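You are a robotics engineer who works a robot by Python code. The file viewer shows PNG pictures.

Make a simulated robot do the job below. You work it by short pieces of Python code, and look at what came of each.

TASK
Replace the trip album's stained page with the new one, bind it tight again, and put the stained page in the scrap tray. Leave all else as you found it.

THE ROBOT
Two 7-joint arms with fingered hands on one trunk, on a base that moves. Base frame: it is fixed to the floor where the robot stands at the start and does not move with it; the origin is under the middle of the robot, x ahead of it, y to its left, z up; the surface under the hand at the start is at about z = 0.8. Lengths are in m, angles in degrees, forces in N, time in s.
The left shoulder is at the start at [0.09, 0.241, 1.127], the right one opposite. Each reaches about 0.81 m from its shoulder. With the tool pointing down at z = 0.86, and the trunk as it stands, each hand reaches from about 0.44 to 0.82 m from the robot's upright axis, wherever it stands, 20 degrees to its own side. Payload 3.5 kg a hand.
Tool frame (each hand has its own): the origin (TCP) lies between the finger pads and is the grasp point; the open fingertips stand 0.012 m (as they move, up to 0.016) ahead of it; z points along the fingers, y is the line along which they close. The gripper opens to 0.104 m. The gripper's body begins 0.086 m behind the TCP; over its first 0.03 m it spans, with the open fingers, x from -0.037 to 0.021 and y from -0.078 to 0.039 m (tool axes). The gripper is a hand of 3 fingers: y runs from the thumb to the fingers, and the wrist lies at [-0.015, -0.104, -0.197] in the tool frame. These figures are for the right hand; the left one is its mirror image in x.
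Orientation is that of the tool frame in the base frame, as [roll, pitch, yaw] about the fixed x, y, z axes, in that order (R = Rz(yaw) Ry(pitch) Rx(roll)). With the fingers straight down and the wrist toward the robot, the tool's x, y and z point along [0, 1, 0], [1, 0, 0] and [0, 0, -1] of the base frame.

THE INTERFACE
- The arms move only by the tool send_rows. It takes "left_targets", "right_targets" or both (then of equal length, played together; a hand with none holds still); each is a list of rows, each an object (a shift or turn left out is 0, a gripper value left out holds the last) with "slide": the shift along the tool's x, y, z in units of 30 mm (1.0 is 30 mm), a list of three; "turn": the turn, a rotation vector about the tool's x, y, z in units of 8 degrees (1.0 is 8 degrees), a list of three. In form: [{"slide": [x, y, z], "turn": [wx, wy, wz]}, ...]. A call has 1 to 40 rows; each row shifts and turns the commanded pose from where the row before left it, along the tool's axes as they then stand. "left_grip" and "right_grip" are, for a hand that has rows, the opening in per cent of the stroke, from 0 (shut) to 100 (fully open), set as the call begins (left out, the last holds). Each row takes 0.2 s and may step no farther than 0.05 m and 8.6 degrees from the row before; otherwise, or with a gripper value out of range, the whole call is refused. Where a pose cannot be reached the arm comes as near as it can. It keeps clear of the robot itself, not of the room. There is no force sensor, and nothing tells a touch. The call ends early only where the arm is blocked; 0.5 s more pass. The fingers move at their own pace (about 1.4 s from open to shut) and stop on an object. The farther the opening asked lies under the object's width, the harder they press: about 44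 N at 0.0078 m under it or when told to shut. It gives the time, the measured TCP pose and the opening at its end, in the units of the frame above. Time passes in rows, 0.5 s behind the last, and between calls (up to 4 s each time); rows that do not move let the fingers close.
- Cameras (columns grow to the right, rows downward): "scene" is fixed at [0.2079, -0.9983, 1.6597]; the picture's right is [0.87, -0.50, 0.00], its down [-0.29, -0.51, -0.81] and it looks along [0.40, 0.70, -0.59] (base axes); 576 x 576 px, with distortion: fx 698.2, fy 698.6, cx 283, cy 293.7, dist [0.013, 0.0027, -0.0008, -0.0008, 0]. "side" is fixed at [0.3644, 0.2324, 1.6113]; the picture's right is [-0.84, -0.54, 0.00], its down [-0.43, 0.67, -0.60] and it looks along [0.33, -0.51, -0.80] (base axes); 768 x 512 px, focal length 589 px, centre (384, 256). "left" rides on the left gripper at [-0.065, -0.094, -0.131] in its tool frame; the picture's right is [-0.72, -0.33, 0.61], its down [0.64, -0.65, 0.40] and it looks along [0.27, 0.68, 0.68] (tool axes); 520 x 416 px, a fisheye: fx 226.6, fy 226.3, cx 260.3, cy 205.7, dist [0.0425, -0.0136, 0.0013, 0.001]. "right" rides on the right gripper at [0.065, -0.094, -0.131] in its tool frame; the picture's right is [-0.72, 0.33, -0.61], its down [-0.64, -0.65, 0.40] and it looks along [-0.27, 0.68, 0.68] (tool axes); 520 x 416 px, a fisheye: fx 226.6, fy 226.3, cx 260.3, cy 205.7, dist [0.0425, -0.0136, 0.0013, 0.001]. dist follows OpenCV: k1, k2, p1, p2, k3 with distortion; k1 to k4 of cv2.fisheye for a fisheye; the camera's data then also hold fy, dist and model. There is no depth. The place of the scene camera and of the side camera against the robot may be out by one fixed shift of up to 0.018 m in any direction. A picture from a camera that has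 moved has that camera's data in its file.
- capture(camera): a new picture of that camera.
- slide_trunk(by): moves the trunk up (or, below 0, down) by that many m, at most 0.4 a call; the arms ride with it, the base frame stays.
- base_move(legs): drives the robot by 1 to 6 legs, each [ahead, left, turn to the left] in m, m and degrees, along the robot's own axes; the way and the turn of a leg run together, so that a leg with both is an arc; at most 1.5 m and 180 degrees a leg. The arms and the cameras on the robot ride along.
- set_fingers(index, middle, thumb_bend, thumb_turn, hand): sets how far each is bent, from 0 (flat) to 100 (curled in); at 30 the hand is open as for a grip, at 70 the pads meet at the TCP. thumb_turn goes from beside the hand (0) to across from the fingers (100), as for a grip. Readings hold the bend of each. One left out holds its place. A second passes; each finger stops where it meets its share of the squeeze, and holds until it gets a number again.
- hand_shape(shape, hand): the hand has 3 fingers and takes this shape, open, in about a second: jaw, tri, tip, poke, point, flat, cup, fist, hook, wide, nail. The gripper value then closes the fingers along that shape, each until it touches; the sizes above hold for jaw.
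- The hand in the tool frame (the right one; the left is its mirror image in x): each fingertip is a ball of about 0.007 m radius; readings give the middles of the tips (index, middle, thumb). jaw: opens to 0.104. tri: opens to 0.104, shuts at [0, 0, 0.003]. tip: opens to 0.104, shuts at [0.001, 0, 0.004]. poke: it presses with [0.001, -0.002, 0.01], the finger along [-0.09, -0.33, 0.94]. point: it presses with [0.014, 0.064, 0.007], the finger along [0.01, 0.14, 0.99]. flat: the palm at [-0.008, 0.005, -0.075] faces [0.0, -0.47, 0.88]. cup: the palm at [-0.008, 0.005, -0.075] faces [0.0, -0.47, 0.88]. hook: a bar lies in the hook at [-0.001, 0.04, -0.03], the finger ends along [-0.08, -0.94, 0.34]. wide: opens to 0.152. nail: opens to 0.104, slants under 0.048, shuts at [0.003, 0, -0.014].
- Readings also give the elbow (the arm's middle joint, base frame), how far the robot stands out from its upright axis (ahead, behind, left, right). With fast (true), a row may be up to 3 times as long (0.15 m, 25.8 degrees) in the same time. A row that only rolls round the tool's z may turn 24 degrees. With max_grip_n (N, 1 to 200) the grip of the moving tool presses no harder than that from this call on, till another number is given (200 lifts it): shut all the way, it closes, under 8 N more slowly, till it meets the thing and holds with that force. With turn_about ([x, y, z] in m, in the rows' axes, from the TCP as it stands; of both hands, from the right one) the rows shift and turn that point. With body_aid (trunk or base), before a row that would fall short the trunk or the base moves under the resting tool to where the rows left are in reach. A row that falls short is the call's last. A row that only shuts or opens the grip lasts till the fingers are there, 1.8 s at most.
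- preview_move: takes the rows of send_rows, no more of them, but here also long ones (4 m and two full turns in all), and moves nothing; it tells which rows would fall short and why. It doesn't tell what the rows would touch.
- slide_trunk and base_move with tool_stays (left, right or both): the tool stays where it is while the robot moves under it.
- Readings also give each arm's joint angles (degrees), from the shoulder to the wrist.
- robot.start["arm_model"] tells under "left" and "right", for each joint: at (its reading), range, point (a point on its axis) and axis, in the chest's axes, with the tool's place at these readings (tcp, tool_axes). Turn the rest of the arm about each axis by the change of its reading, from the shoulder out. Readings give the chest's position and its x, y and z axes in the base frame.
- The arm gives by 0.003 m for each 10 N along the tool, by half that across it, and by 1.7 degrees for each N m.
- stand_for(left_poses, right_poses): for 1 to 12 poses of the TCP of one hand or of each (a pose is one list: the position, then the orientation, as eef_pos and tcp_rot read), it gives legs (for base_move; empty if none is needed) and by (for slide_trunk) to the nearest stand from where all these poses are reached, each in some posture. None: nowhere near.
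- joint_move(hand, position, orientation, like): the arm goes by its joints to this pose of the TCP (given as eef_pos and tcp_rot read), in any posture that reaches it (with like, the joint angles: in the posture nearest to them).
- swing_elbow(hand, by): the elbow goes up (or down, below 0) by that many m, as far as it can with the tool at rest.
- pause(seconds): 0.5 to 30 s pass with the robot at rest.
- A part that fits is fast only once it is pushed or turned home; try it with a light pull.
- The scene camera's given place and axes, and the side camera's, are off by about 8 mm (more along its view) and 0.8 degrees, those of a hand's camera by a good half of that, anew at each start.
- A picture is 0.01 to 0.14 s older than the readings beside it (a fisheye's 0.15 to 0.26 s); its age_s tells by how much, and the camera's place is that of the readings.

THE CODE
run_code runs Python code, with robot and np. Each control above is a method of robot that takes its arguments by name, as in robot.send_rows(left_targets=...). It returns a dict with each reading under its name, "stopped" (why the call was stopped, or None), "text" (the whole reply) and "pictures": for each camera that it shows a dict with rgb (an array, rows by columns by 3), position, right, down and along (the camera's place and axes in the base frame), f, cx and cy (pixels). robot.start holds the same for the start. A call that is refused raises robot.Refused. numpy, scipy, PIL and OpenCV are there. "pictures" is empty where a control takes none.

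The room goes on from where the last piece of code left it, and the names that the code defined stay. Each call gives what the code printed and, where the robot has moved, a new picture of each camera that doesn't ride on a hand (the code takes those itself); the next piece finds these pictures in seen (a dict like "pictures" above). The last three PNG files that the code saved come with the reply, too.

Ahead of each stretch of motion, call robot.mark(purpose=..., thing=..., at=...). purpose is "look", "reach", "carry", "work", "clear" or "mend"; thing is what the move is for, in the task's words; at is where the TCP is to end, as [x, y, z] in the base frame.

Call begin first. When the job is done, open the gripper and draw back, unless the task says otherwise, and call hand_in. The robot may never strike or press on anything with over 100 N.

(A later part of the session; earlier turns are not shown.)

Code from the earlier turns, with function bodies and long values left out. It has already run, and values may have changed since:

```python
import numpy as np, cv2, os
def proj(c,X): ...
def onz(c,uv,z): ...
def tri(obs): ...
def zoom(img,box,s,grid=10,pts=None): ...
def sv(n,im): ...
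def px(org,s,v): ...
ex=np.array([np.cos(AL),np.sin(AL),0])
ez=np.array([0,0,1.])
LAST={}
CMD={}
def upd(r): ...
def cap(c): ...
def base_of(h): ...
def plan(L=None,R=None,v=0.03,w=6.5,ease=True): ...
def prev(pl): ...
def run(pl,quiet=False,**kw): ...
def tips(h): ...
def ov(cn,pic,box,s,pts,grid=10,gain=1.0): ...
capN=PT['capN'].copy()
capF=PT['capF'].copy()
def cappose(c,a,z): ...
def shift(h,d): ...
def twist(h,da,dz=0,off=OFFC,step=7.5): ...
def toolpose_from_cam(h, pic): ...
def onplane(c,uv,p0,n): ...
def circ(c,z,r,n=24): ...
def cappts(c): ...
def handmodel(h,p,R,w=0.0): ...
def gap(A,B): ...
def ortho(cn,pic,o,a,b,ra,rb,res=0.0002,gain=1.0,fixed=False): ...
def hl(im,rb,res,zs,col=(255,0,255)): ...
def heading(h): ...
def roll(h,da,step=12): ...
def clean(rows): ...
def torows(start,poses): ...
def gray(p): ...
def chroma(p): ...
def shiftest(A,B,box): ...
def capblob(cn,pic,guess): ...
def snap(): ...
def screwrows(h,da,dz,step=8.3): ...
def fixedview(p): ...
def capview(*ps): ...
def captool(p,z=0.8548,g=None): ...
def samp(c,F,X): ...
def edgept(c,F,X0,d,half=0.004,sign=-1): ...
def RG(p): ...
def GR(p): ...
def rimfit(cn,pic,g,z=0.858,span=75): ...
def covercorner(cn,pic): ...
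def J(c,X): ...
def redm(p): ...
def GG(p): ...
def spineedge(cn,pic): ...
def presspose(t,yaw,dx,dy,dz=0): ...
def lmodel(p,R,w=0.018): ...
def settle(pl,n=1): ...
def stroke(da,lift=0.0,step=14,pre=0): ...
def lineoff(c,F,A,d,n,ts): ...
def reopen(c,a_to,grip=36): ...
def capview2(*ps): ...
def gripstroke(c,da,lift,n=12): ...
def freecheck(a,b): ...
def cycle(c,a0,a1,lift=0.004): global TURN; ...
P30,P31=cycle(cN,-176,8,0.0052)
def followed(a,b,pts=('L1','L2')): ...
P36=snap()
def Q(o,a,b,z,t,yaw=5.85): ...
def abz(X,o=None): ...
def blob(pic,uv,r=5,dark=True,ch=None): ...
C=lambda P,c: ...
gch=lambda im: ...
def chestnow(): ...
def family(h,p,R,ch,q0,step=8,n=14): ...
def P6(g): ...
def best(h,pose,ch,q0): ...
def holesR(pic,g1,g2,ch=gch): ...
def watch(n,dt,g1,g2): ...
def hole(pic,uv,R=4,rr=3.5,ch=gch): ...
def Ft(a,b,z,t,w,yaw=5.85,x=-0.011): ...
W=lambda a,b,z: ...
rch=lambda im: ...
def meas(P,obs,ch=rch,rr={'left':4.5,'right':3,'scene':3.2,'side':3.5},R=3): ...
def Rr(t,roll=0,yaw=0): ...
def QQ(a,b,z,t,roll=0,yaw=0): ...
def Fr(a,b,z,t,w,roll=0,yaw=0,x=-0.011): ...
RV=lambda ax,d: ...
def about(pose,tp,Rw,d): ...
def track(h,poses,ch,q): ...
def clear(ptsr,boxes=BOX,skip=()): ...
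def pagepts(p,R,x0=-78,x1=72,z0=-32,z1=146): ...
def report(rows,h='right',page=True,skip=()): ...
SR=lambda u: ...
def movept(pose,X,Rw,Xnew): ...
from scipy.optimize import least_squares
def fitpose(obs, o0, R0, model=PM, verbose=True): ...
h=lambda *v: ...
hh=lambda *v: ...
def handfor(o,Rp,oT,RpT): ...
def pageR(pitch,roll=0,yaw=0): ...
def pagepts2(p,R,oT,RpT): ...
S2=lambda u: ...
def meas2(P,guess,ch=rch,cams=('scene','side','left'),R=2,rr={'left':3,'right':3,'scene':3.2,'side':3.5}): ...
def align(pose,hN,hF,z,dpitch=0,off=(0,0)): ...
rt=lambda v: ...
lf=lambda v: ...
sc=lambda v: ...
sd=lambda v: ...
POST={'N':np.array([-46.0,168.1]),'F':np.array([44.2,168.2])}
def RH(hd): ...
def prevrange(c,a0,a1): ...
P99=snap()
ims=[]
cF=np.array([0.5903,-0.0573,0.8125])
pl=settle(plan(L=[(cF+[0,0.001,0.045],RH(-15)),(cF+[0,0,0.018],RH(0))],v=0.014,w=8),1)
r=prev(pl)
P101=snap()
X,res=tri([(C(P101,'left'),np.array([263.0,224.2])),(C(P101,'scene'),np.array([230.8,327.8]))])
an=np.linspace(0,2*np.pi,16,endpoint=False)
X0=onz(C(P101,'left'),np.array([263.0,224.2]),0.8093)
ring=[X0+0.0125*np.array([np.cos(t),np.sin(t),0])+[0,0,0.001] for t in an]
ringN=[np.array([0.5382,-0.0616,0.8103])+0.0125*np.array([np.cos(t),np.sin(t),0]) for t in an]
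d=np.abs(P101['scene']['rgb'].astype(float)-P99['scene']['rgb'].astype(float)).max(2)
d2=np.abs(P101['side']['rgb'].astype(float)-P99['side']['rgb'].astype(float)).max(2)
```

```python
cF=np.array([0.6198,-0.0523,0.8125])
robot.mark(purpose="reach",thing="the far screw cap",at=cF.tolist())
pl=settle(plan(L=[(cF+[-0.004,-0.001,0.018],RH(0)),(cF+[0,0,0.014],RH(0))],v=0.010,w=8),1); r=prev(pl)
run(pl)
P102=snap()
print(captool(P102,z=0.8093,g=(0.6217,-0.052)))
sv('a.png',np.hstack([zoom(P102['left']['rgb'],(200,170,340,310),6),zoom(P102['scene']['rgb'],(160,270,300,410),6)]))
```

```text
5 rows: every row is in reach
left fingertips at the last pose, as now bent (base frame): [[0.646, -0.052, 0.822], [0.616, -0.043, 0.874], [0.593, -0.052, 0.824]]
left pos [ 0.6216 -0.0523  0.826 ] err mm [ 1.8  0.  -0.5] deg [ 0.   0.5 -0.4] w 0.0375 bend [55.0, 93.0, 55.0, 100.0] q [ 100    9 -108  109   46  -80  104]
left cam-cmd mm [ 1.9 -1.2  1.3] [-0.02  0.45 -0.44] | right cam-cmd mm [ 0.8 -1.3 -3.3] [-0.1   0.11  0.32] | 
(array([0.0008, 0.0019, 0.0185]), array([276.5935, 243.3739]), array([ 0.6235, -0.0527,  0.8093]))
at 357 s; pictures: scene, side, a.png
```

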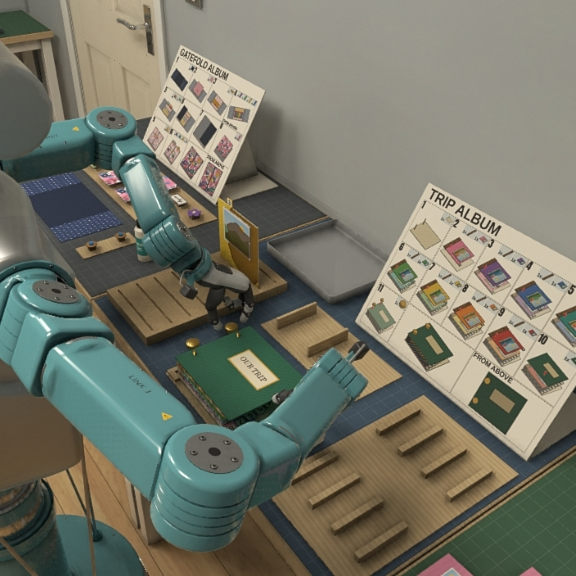

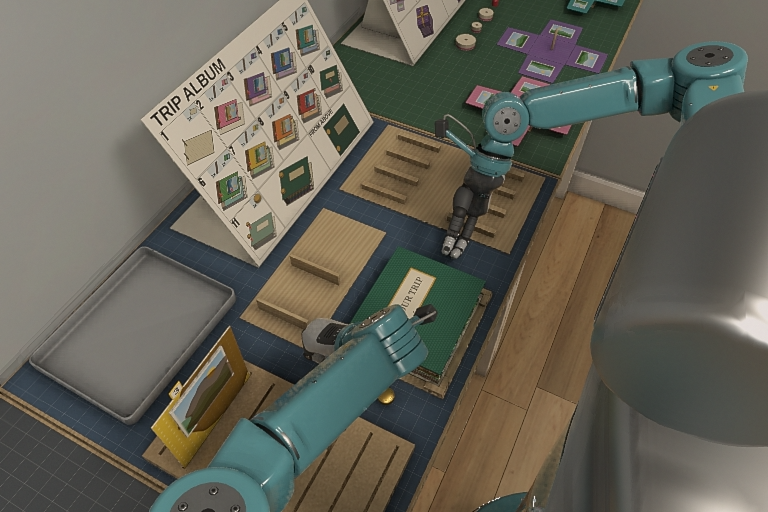

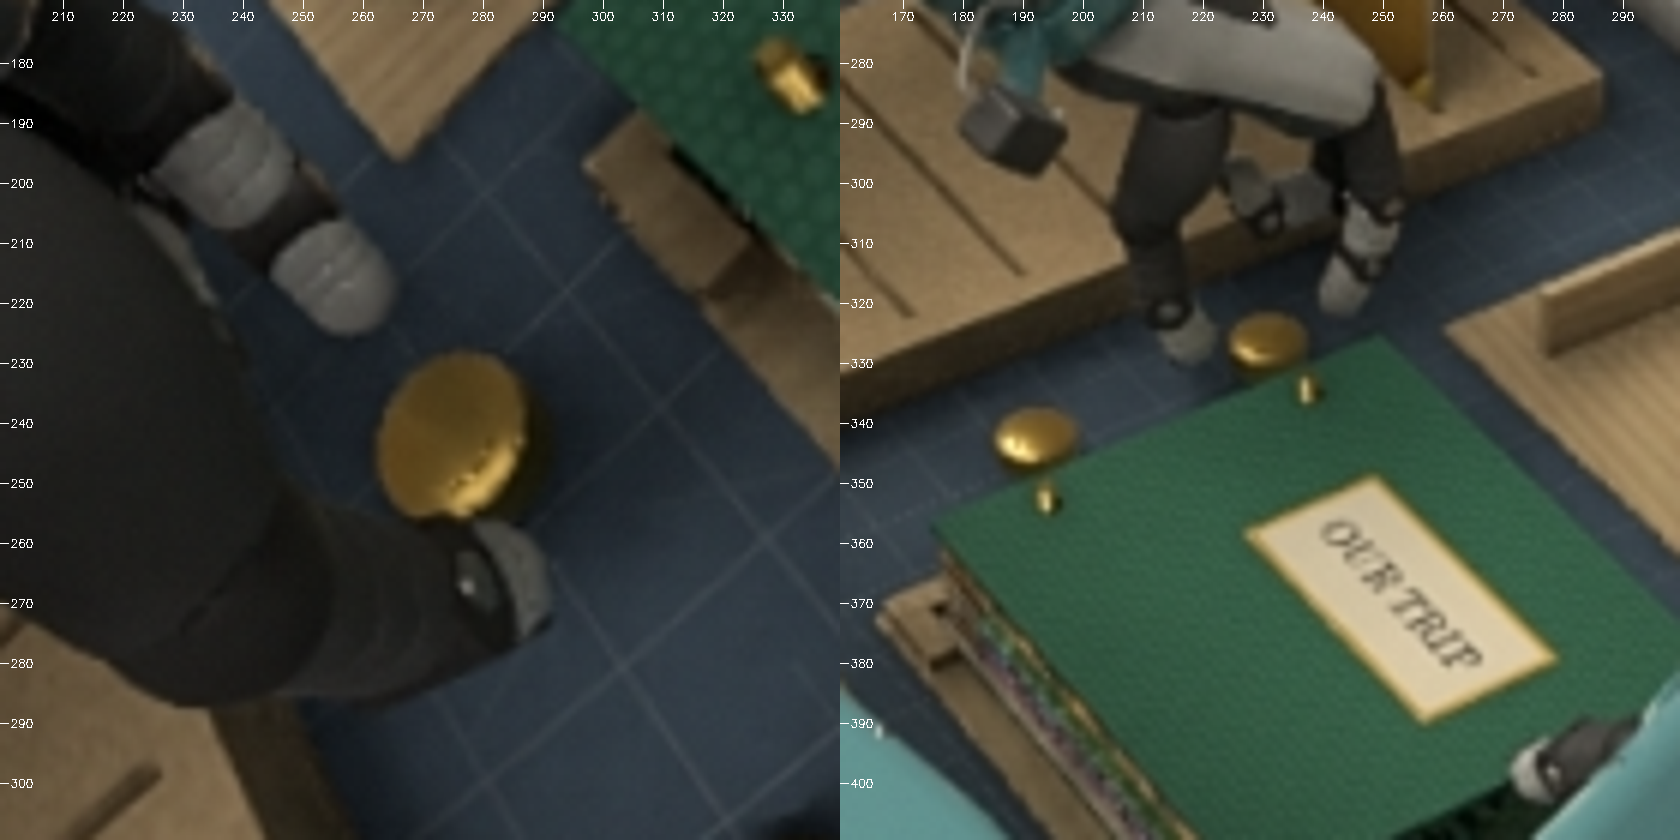

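```python
cF=np.array([0.6203,-0.0523,0.812])
pl=plan(L=[(cF,RH(0))],v=0.006); run(pl)
run({'left':[CMD['left']]*2},left_grip=0,max_grip_n=12)
P103=snap()
print(captool(P103,z=0.8093,g=(0.6225,-0.052)),LAST['left_fingertips'])
sv('a.png',np.hstack([zoom(P103['left']['rgb'],(200,170,340,310),6),zoom(P103['scene']['rgb'],(160,270,300,410),6)]))
```

```text
left pos [ 0.6202 -0.0529  0.8137] err mm [-0.1 -0.6  1.7] deg [ 0.   0.3 -0.3] w 0.0375 bend [55.0, 93.0, 55.0, 100.0] q [  99    9 -110  108   44  -78  105]
left pos [ 0.6203 -0.0526  0.8132] err mm [ 0.  -0.3  1.2] deg [ 0.1  0.4 -0.3] w 0.0192 bend [64.0, 98.0, 62.0, 100.0] q [  99    9 -110  108   44  -78  105]
left cam-cmd mm [1.1 0.8 0.9] [ 0.03  0.41 -0.4 ] | right cam-cmd mm [ 0.8 -1.3 -3.2] [-0.1   0.1   0.32] | 
(array([-0.0008,  0.0007,  0.0036]), array([268.1886, 238.2692]), array([ 0.6221, -0.0523,  0.8093])) [[-0.0008, 0.0157, 0.0038], [0.0082, -0.0032, -0.0549], [0.0, -0.0189, 0.0026]]
at 360 s; pictures: scene, side, a.png
```

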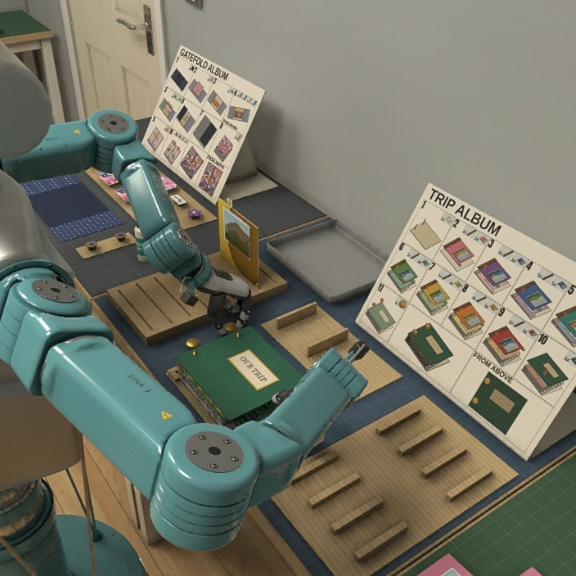

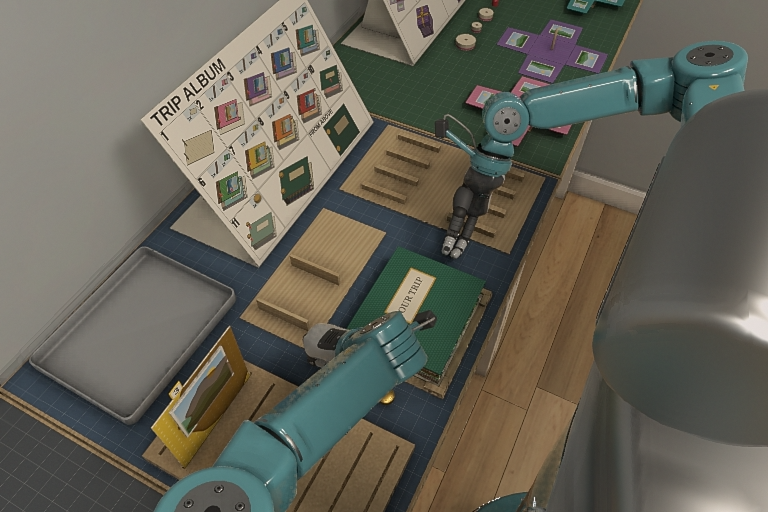

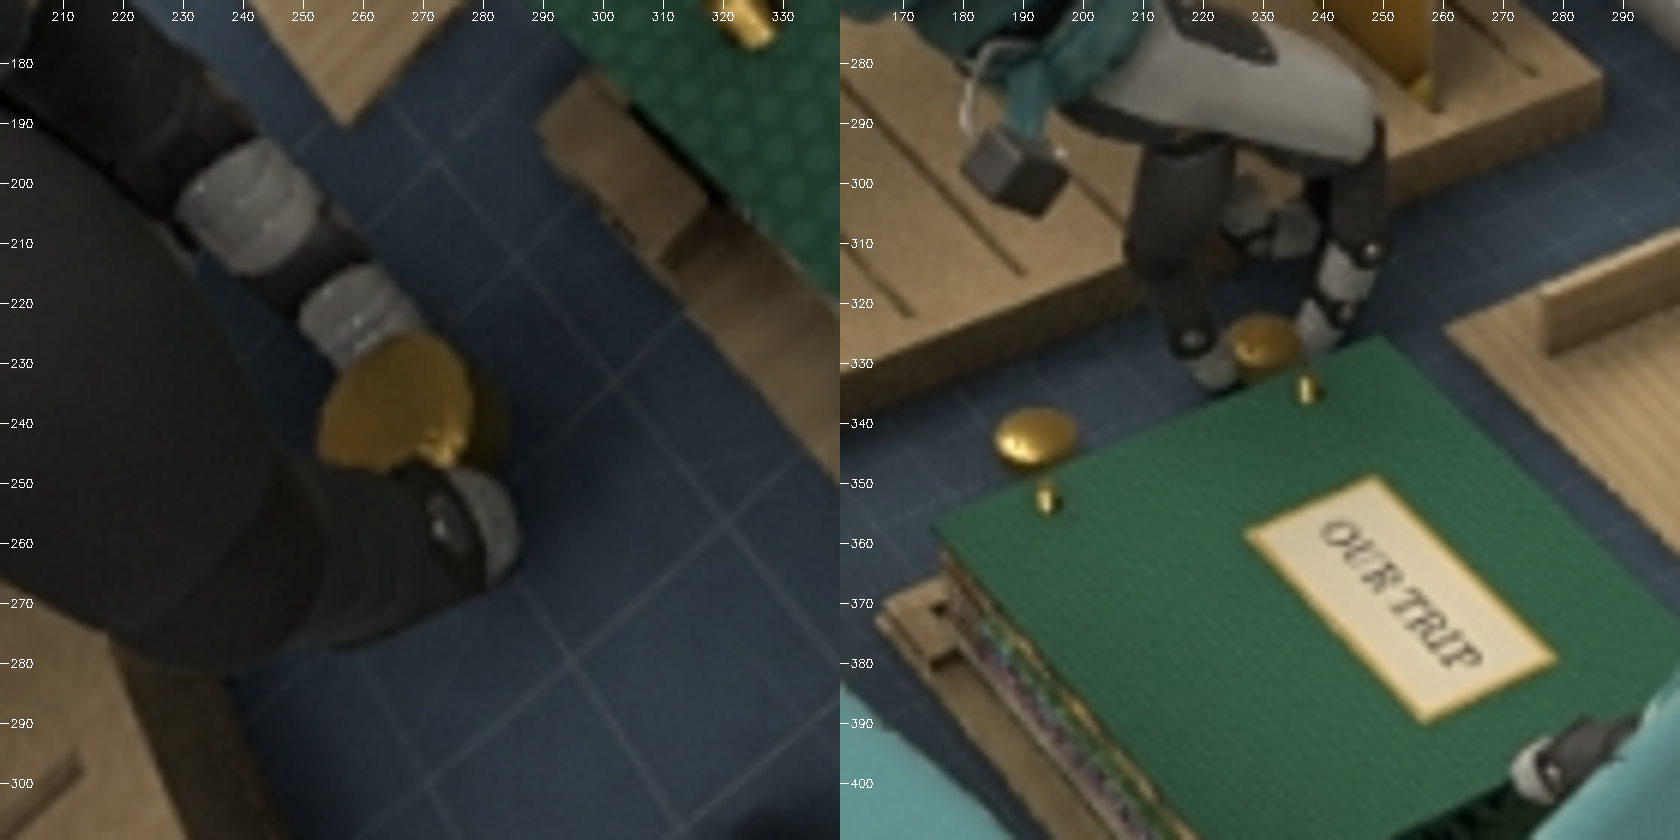

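```python
pF=np.array([0.6039,-0.1193]); pN=np.array([0.5136,-0.1288])
pl=settle(plan(L=[(cF+[0,0,0.035],RH(5)),(np.array([0.617,-0.068,0.876]),RH(18)),(np.array([*(pF+[0.0008,0.0008]),0.882]),RH(42))],v=0.016,w=7),1); r=prev(pl)
if 'every row' in r['text']:
    robot.mark(purpose="carry",thing="the far screw cap, onto its post",at=[*pF,0.861])
    run(pl)
    P104=snap(); print(LAST['left_fingertips'])
    tp,tR=toolpose_from_cam('left',P104['left'])
    print(captool(P104,z=tp[2]-0.0036,g=tp[:2]))
    pts=[W(44.4,168.1,z) for z in (844,852,862,872)]
    sv('a.png',np.hstack([ov('left',P104['left'],(235,205,325,295),9,pts,gain=1.4),ov('scene',P104['scene'],(210,295,264,349),15,pts,gain=1.4)]))
    sv('b.png',ov('right',P104['right'],(85,285,145,345),14,pts,gain=1.4))
```

```text
10 rows: every row is in reach
left fingertips at the last pose, as now bent (base frame): [[0.617, -0.109, 0.878], [0.597, -0.114, 0.937], [0.591, -0.13, 0.879]]
left pos [ 0.6069 -0.118   0.8826] err mm [2.2 0.5 0.6] deg [ 0.1  0.2 -0.3] w 0.0193 bend [64.0, 100.0, 61.0, 100.0] q [ 100  -15  -96   84   62 -110  132]
left cam-cmd mm [1.8 0.4 1.6] [ 0.26  0.29 -0.29] | right cam-cmd mm [ 0.8 -1.3 -3.2] [-0.1   0.1   0.34] | 
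[[-0.0008, 0.0157, 0.0038], [0.008, -0.0017, -0.0587], [-0.001, -0.0181, 0.0011]]
(array([-0.0018,  0.0012,  0.0036]), array([268.9315, 237.0948]), array([ 0.6085, -0.1187,  0.88  ]))
at 362 s; pictures: scene, side, a.png, b.png
```

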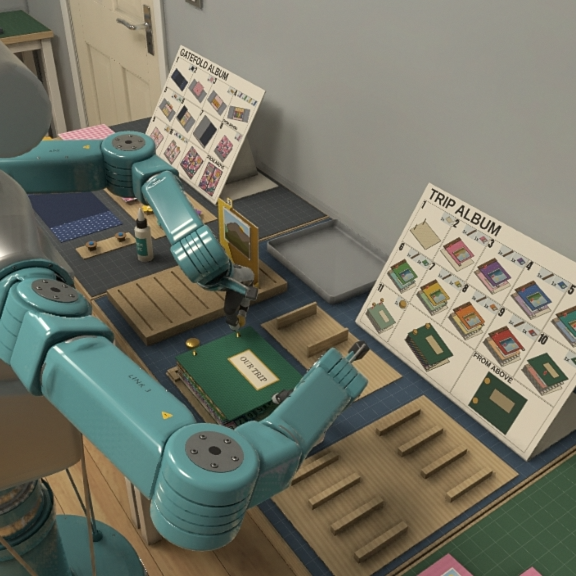

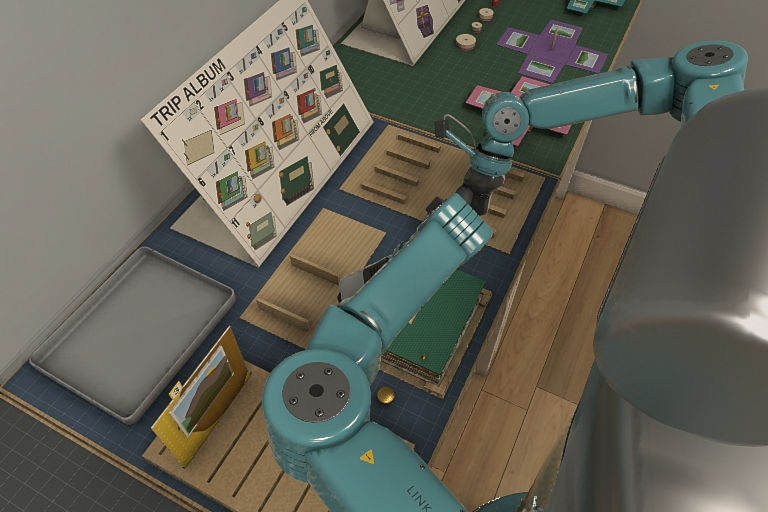

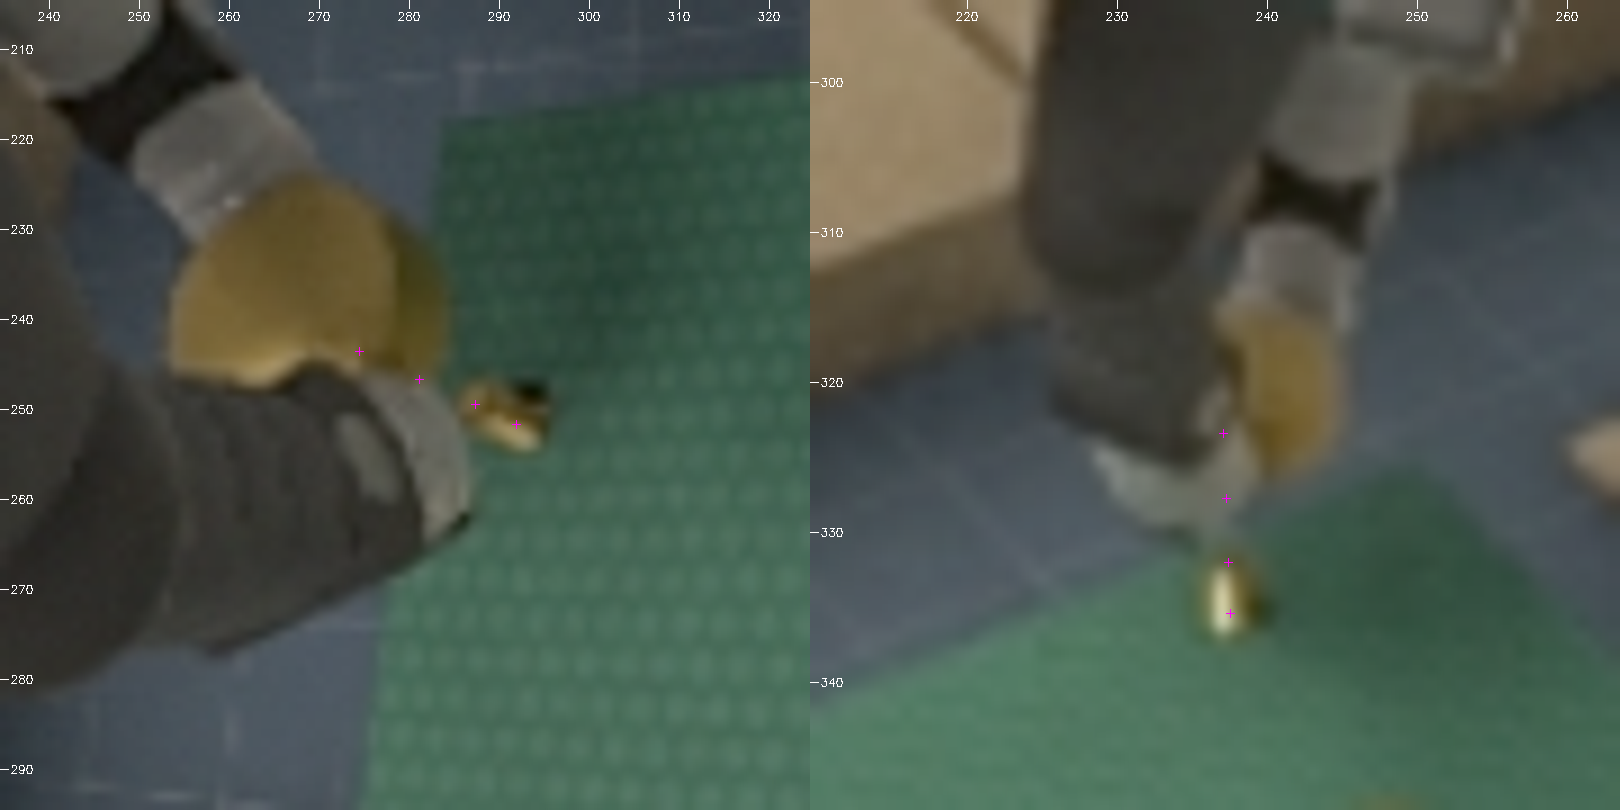

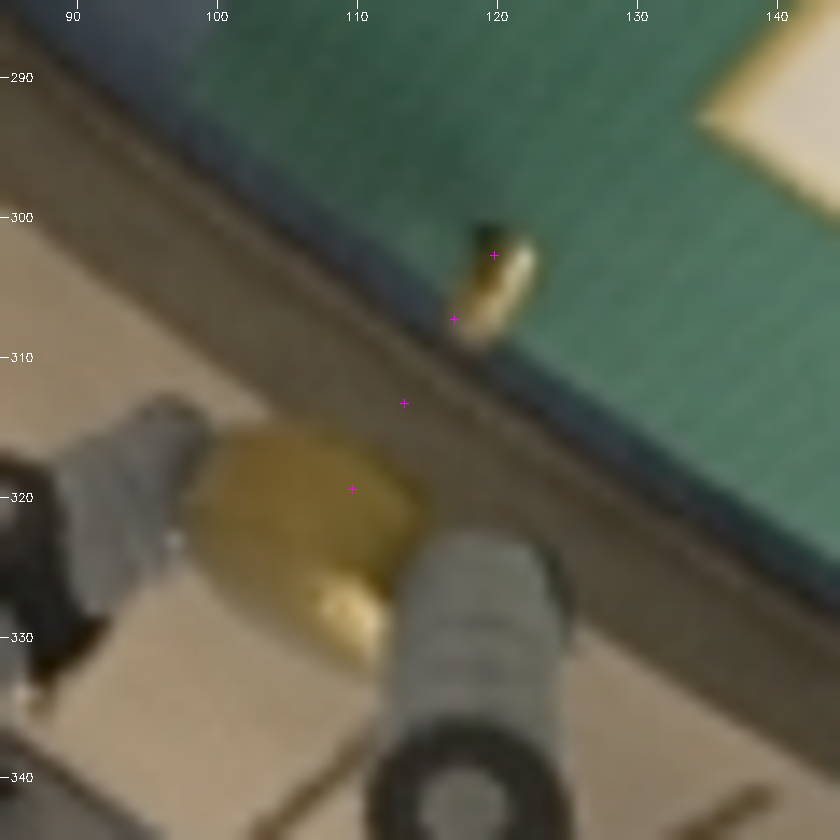

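```python
def capmodel(c,zt,r=0.0123,hgt=0.0085,n=24):
    an=np.linspace(0,2*np.pi,n,endpoint=False)
    return [np.array([c[0]+r*np.cos(t),c[1]+r*np.sin(t),z]) for z in (zt,zt-hgt) for t in an]
def fitring(cam,uvs,z,r=0.0123):
    X=np.array([onz(cam,np.array(u),z) for u in uvs])[:,:2]
    s=least_squares(lambda c:np.linalg.norm(X-c,axis=1)-r,X.mean(0),x_scale=1e-3); return s.x,np.round(s.fun*1000,1)
cl=C(P104,'left'); tp,tR=toolpose_from_cam('left',P104['left'])
uvs=[px((235,205),9,v) for v in ((172,360),(172,315),(200,260),(245,205),(310,176),(365,200),(392,245),(397,300))]
c1,res=fitring(cl,uvs,tp[2]-0.0026); print(c1,res,tR.T@(np.r_[c1,tp[2]-0.0026]-tp))
uvb=[px((235,205),9,v) for v in ((415,228),(440,270),(450,320),(440,365))]
c2,res=fitring(cl,uvb,tp[2]-0.0026-0.0085); print(c2,res)
post=onz(cl,px((235,205),9,(517,421)),0.844); print('post',post,abz(post),'cap',abz(np.r_[c1,0.88]),tp)
m=capmodel(c1,tp[2]-0.0026)
sv('a.png',np.hstack([ov('left',P104['left'],(245,215,305,275),13,m,gain=1.4),ov('right',P104['right'],(85,285,145,345),13,m+[W(44.4,168.1,z) for z in (844,852)],gain=1.4)]))
sv('b.png',ov('scene',P104['scene'],(220,305,260,345),20,m,gain=1.4))
```

```text
[ 0.6065 -0.1168] [ 0.3  0.5 -0.5 -0.2  0.4  0.1  0.   0.1] [0.001  0.0009 0.0026]
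[ 0.6065 -0.1166] [ 0.1 -0.2  0.1 -0. ]
post [ 0.6058 -0.1193  0.844 ] [[ 44.7 168.1 844. ]] cap [[ 45.6 170.5 880. ]] [ 0.6065 -0.1181  0.8836]
at 362 s; pictures: a.png, b.png
```

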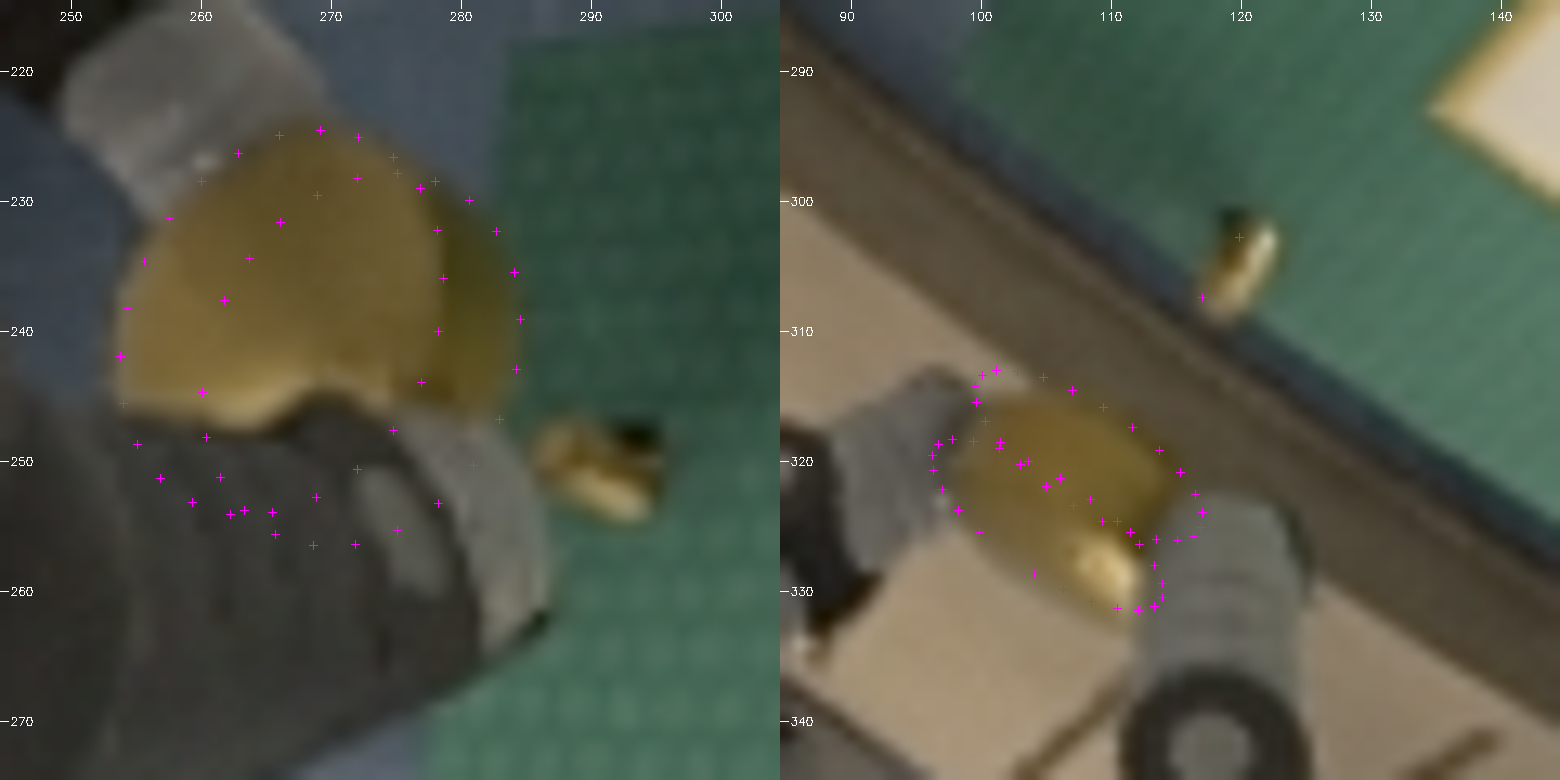

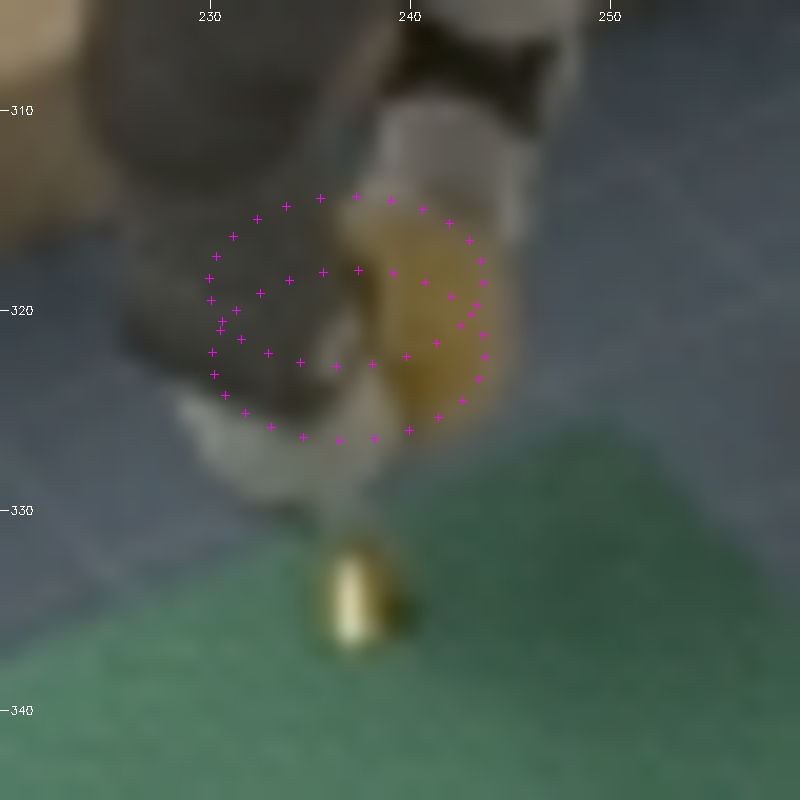

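```python
pF=np.array([0.6040,-0.1191])
pl=settle(plan(L=[(np.array([*pF,0.870]),RH(43)),(np.array([*pF,0.8605]),RH(43))],v=0.0045,w=7),1); r=prev(pl)
run(pl)
P105=snap(); print(LAST['left_fingertips'])
def capshow(P,c,zt,name='a.png'):
    m=capmodel(c,zt,n=16)
    ur=np.round(proj(C(P,'right'),np.r_[c,0.853])[0]).astype(int); us=np.round(proj(C(P,'scene'),np.r_[c,0.853])[0]).astype(int)
    sv(name,np.hstack([ov('left',P['left'],(245,215,305,275),11,m,gain=1.4),ov('right',P['right'],(ur[0]-22,ur[1]-22,ur[0]+22,ur[1]+22),15,m,gain=1.4),ov('scene',P['scene'],(us[0]-15,us[1]-15,us[0]+15,us[1]+15),22,m,gain=1.4)]))
capshow(P105,np.array([0.6057,-0.1193]),0.859)
```

```text
7 rows: every row is in reach
left fingertips at the last pose, as now bent (base frame): [[0.616, -0.109, 0.857], [0.597, -0.114, 0.92], [0.592, -0.132, 0.859]]
left pos [ 0.6052 -0.1206  0.8631] err mm [ 1.2 -1.5  2.6] deg [ 0.2  0.3 -0.4] w 0.0197 bend [64.0, 100.0, 61.0, 100.0] q [  97  -16  -98   83   60 -109  133]
left cam-cmd mm [ 1.5 -0.1  2.9] [ 0.14  0.16 -0.52] | right cam-cmd mm [ 0.7 -1.4 -3.1] [-0.1   0.08  0.31] | 
[[-0.0008, 0.0157, 0.0038], [0.008, -0.0017, -0.0587], [-0.0023, -0.0186, 0.0011]]
at 364 s; pictures: scene, side, a.png
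```

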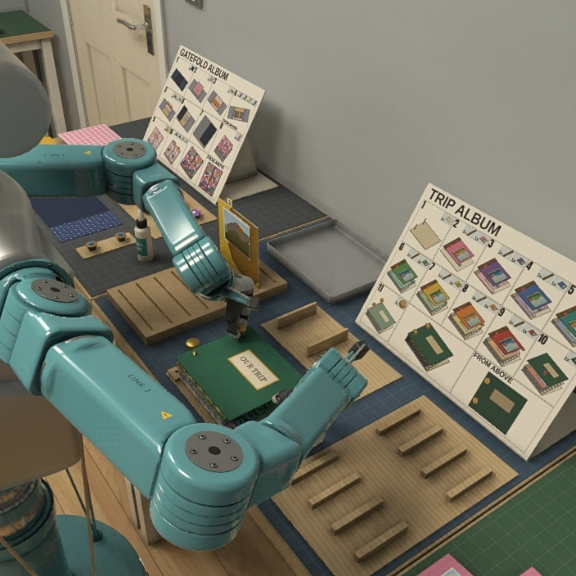

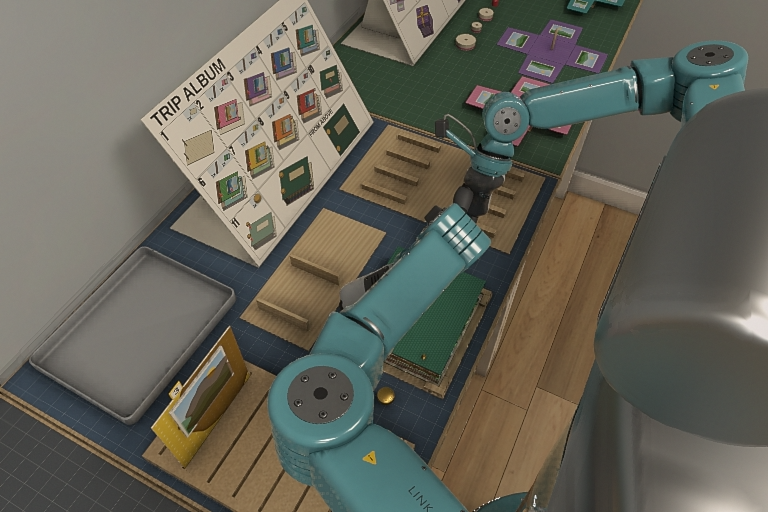

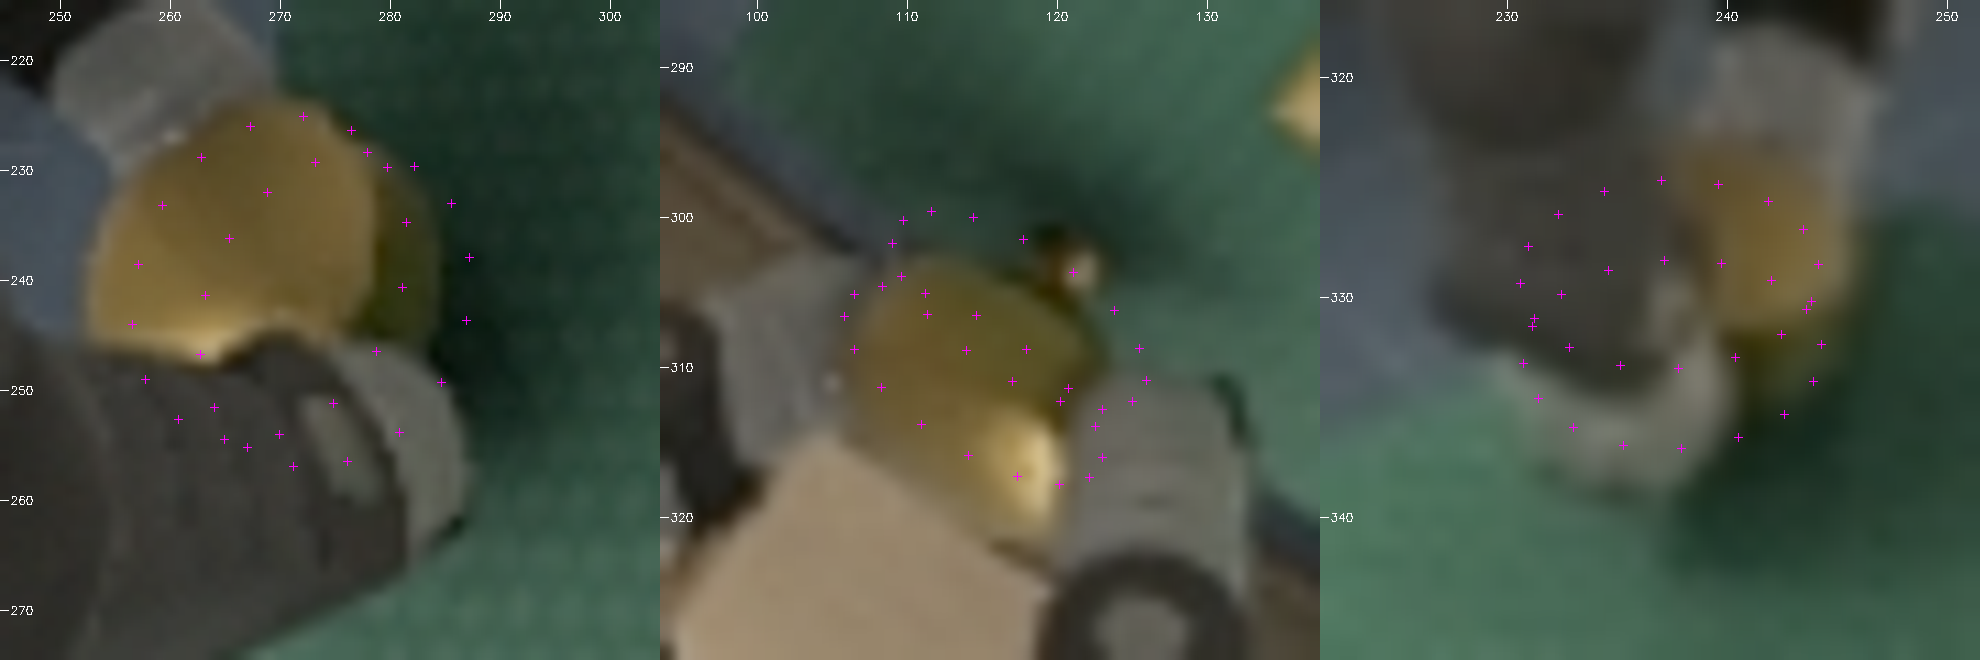

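```python
import re
names=sorted([k for k in globals() if re.fullmatch(r'P\d+[a-z]?',k)],key=lambda s:(int(re.findall(r'\d+',s)[0]),s))
for k in names:
    P=globals()[k]
    try:
        tp,tR=toolpose_from_cam('left',P['left'])
        if abs(tp[1]+0.124)<0.02 and tp[2]<0.89:
            t=P['tips']['left'] if 'tips' in P else np.zeros((3,3))
            print(k,tp.round(4),round(np.degrees(np.arctan2(tR[1,1],tR[0,1]))),t[0].round(4),t[2].round(4),P['cmd']['left'][0].round(4) if 'cmd' in P else '')
    except Exception as e: pass
```

```text
P3 [ 0.5148 -0.1253  0.8587] -125 [0. 0. 0.] [0. 0. 0.] 
P4 [ 0.5128 -0.1248  0.8641] -125 [0. 0. 0.] [0. 0. 0.] 
P5 [ 0.5119 -0.1238  0.8613] -125 [0. 0. 0.] [0. 0. 0.] 
P7 [ 0.5154 -0.1276  0.8602] -100 [0. 0. 0.] [0. 0. 0.] 
P8 [ 0.5179 -0.1271  0.8581] -115 [0. 0. 0.] [0. 0. 0.] 
P9 [ 0.5155 -0.128   0.8565] -115 [0. 0. 0.] [0. 0. 0.] 
P10 [ 0.5163 -0.1269  0.8584] -115 [0. 0. 0.] [0. 0. 0.] 
P11 [ 0.5173 -0.1275  0.8603] -87 [0. 0. 0.] [0. 0. 0.] 
P12 [ 0.5161 -0.127   0.8591] -87 [0. 0. 0.] [0. 0. 0.] 
P13 [ 0.517  -0.1256  0.8599] -7 [0. 0. 0.] [0. 0. 0.] 
P14 [ 0.5173 -0.1252  0.8599] -167 [0. 0. 0.] [0. 0. 0.] 
P15 [ 0.5176 -0.1275  0.8603] -7 [0. 0. 0.] [0. 0. 0.] 
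P16 [ 0.5171 -0.1246  0.8603] -137 [0. 0. 0.] [0. 0. 0.] 
P17 [ 0.5152 -0.1246  0.8582] -7 [-0.0042  0.0153  0.0037] [-0.0035 -0.018   0.0033] [ 0.5147 -0.1272  0.8575]
P18 [ 0.516  -0.1251  0.8587] -7 [-0.0033  0.0155  0.0035] [-0.0044 -0.0165  0.0035] [ 0.5147 -0.1272  0.8605]
P19 [ 0.5163 -0.1264  0.8595] -137 [0.     0.0271 0.0042] [-0.0017 -0.028   0.0029] [ 0.5155 -0.1265  0.858 ]
P20 [ 0.5138 -0.1288  0.8577] -137 [-0.0002  0.0142  0.0057] [-0.0002 -0.0207  0.0029] [ 0.5134 -0.13    0.8565]
P21 [ 0.5145 -0.129   0.8597] -137 [-0.0002  0.0142  0.0057] [-0.0002 -0.0207  0.0029] [ 0.5134 -0.13    0.8605]
P22 [ 0.5146 -0.129   0.8598] -137 [-0.0002  0.0142  0.0057] [-0.0002 -0.0207  0.0029] [ 0.5134 -0.13    0.8605]
P23 [ 0.5173 -0.1289  0.8591] -123 [0.0002 0.0134 0.0035] [-0.0029 -0.0173  0.0034] [ 0.5149 -0.1286  0.8575]
P24 [ 0.516  -0.1284  0.8591] -123 [0.0008 0.0132 0.0034] [-0.0029 -0.0173  0.0034] [ 0.5149 -0.1286  0.8675]
P25 [ 0.518  -0.1273  0.8597] 12 [-0.0003  0.0136  0.0052] [ 0.0013 -0.0176  0.0029] [ 0.5149 -0.1286  0.861 ]
P26 [ 0.5166 -0.1264  0.8589] -176 [-0.0005  0.0262  0.0037] [ 0.     -0.0266  0.0027] [ 0.5147 -0.1278  0.8578]
P27 [ 0.5157 -0.1267  0.8597] 12 [-0.001   0.0138  0.0036] [-0.0018 -0.0175  0.0028] [ 0.5137 -0.1288  0.8618]
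P28 [ 0.5152 -0.128   0.8598] -176 [-0.001   0.0259  0.0042] [-0.0001 -0.027   0.0032] [ 0.5142 -0.1283  0.858 ]
P29 [ 0.5156 -0.1274  0.8617] 8 [0.0002 0.016  0.0041] [-0.0004 -0.0172  0.0027] [ 0.5142 -0.1283  0.862 ]
P30 [ 0.5142 -0.127   0.8581] -176 [-0.0003  0.0258  0.0039] [-0.0002 -0.0274  0.0031] [ 0.5142 -0.1283  0.8582]
P31 [ 0.5144 -0.1268  0.8639] 8 [-0.0006  0.0156  0.0042] [-0.0024 -0.0168  0.0033] [ 0.5142 -0.1283  0.8634]
P35 [ 0.6032 -0.1184  0.8575] -162 [-0.0001  0.026   0.0038] [-0.0001 -0.0268  0.003 ] [ 0.6037 -0.1191  0.858 ]
P36 [ 0.6042 -0.1174  0.8593] 42 [-0.0006  0.0167  0.0025] [-0.0012 -0.0145  0.0018] [ 0.6043 -0.1184  0.858 ]
P37 [ 0.6054 -0.1182  0.8589] -160 [-0.0004  0.0255  0.0046] [ 0.     -0.0263  0.0036] [ 0.6043 -0.1184  0.858 ]
P53 [ 0.5616 -0.1231  0.866 ] -84 [-0.001   0.0256 -0.0139] [-0.0011 -0.027  -0.015 ] [ 0.5592 -0.1227  0.866 ]
P54 [ 0.5594 -0.1203  0.8247] -84 [-0.002   0.0228 -0.0139] [-0.0014 -0.0236 -0.0149] [ 0.559  -0.1212  0.8245]
P55 [ 0.5607 -0.1213  0.8237] -84 [-0.0027  0.0153 -0.0131] [-0.0034 -0.0166 -0.016 ] [ 0.559  -0.1212  0.8226]
P56 [ 0.5608 -0.1213  0.8322] -84 [-0.0027  0.0153 -0.0131] [-0.0034 -0.0166 -0.016 ] [ 0.559  -0.1212  0.831 ]
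P57 [ 0.5587 -0.1215  0.8647] -84 [-0.0041  0.0053 -0.0127] [-0.0032 -0.009  -0.0146] [ 0.559  -0.1212  0.864 ]
P58 [ 0.5587 -0.1215  0.8647] -84 [-0.0041  0.0053 -0.0127] [-0.0032 -0.009  -0.0146] [ 0.559  -0.1212  0.864 ]
P59 [ 0.5611 -0.1221  0.8352] -85 [-0.0074  0.0029 -0.0134] [-0.003  -0.0068 -0.0153] [ 0.5589 -0.1234  0.8346]
P60 [ 0.5622 -0.1231  0.8228] -84 [-0.0018  0.0235 -0.0141] [-0.0005 -0.0236 -0.0149] [ 0.5616 -0.1227  0.8225]
P61 [ 0.562  -0.1227  0.8238] -84 [-0.0034  0.0144 -0.0128] [-0.0037 -0.0177 -0.014 ] [ 0.5616 -0.1227  0.8225]
P62 [ 0.5629 -0.1209  0.83  ] -84 [-0.0034  0.0144 -0.0128] [-0.0037 -0.0177 -0.014 ] [ 0.5629 -0.1226  0.8305]
P63 [ 0.5633 -0.123   0.8393] -84 [-0.0034  0.0144 -0.0128] [-0.0037 -0.0177 -0.014 ] [ 0.5625 -0.1227  0.8384]
P64 [ 0.5642 -0.1222  0.8606] -84 [-0.0034  0.0144 -0.0128] [-0.0037 -0.0177 -0.014 ] [ 0.5625 -0.1227  0.8584]
P82 [ 0.5652 -0.1253  0.8579] -84 [-0.0029  0.0127 -0.014 ] [-0.0031 -0.017  -0.0124] [ 0.564  -0.1251  0.8574]
P83 [ 0.564  -0.1238  0.8546] -86 [-0.0029  0.0127 -0.014 ] [-0.0031 -0.017  -0.0124] [ 0.5624 -0.1241  0.8535]
P84 [ 0.5618 -0.1223  0.8339] -87 [-0.0029  0.0127 -0.014 ] [-0.0031 -0.017  -0.0124] [ 0.5617 -0.1244  0.8328]
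P104 [ 0.6065 -0.1181  0.8836] 42 [-0.0008  0.0157  0.0038] [-0.001  -0.0181  0.0011] [ 0.6047 -0.1185  0.882 ]
P105 [ 0.6055 -0.1192  0.8634] 42 [-0.0008  0.0157  0.0038] [-0.0023 -0.0186  0.0011] [ 0.604  -0.1191  0.8605]
at 364 s; pictures: none, as the robot has not moved
```

```python
rows=[]
for c,box,s in (('left',(245,213,297,265),9),('scene',(224,316,250,342),18)):
    rows.append(np.hstack([ov(c,P[c],box,s,[],gain=1.5) for P in (P36,P31,P104,P105)]))
def rcrop(P,X):
    return ortho('right',P['right'],X,ex,ez,(-0.026,0.026),(-0.026,0.026),0.052/468,1.5)[:468,:468]
XF=W(44.6,168.2,853); XN=W(-45.2,168.5,853)
rows.append(np.hstack([rcrop(P36,XF),rcrop(P31,XN),rcrop(P104,XF),rcrop(P105,XF)]))
sv('a.png',np.vstack(rows))
print([k for k in names][25:45])
for P in (P36,P105): print(abz(P['right']['position']))
```

```text
['P26', 'P27', 'P28', 'P29', 'P30', 'P31', 'P32', 'P33', 'P34', 'P35', 'P36', 'P37', 'P38', 'P39', 'P40', 'P41', 'P42', 'P43', 'P44', 'P45']
[[  48.7 -137.7 1018.2]]
[[  64.7 -113.3  989.5]]
at 364 s; pictures: a.png
```

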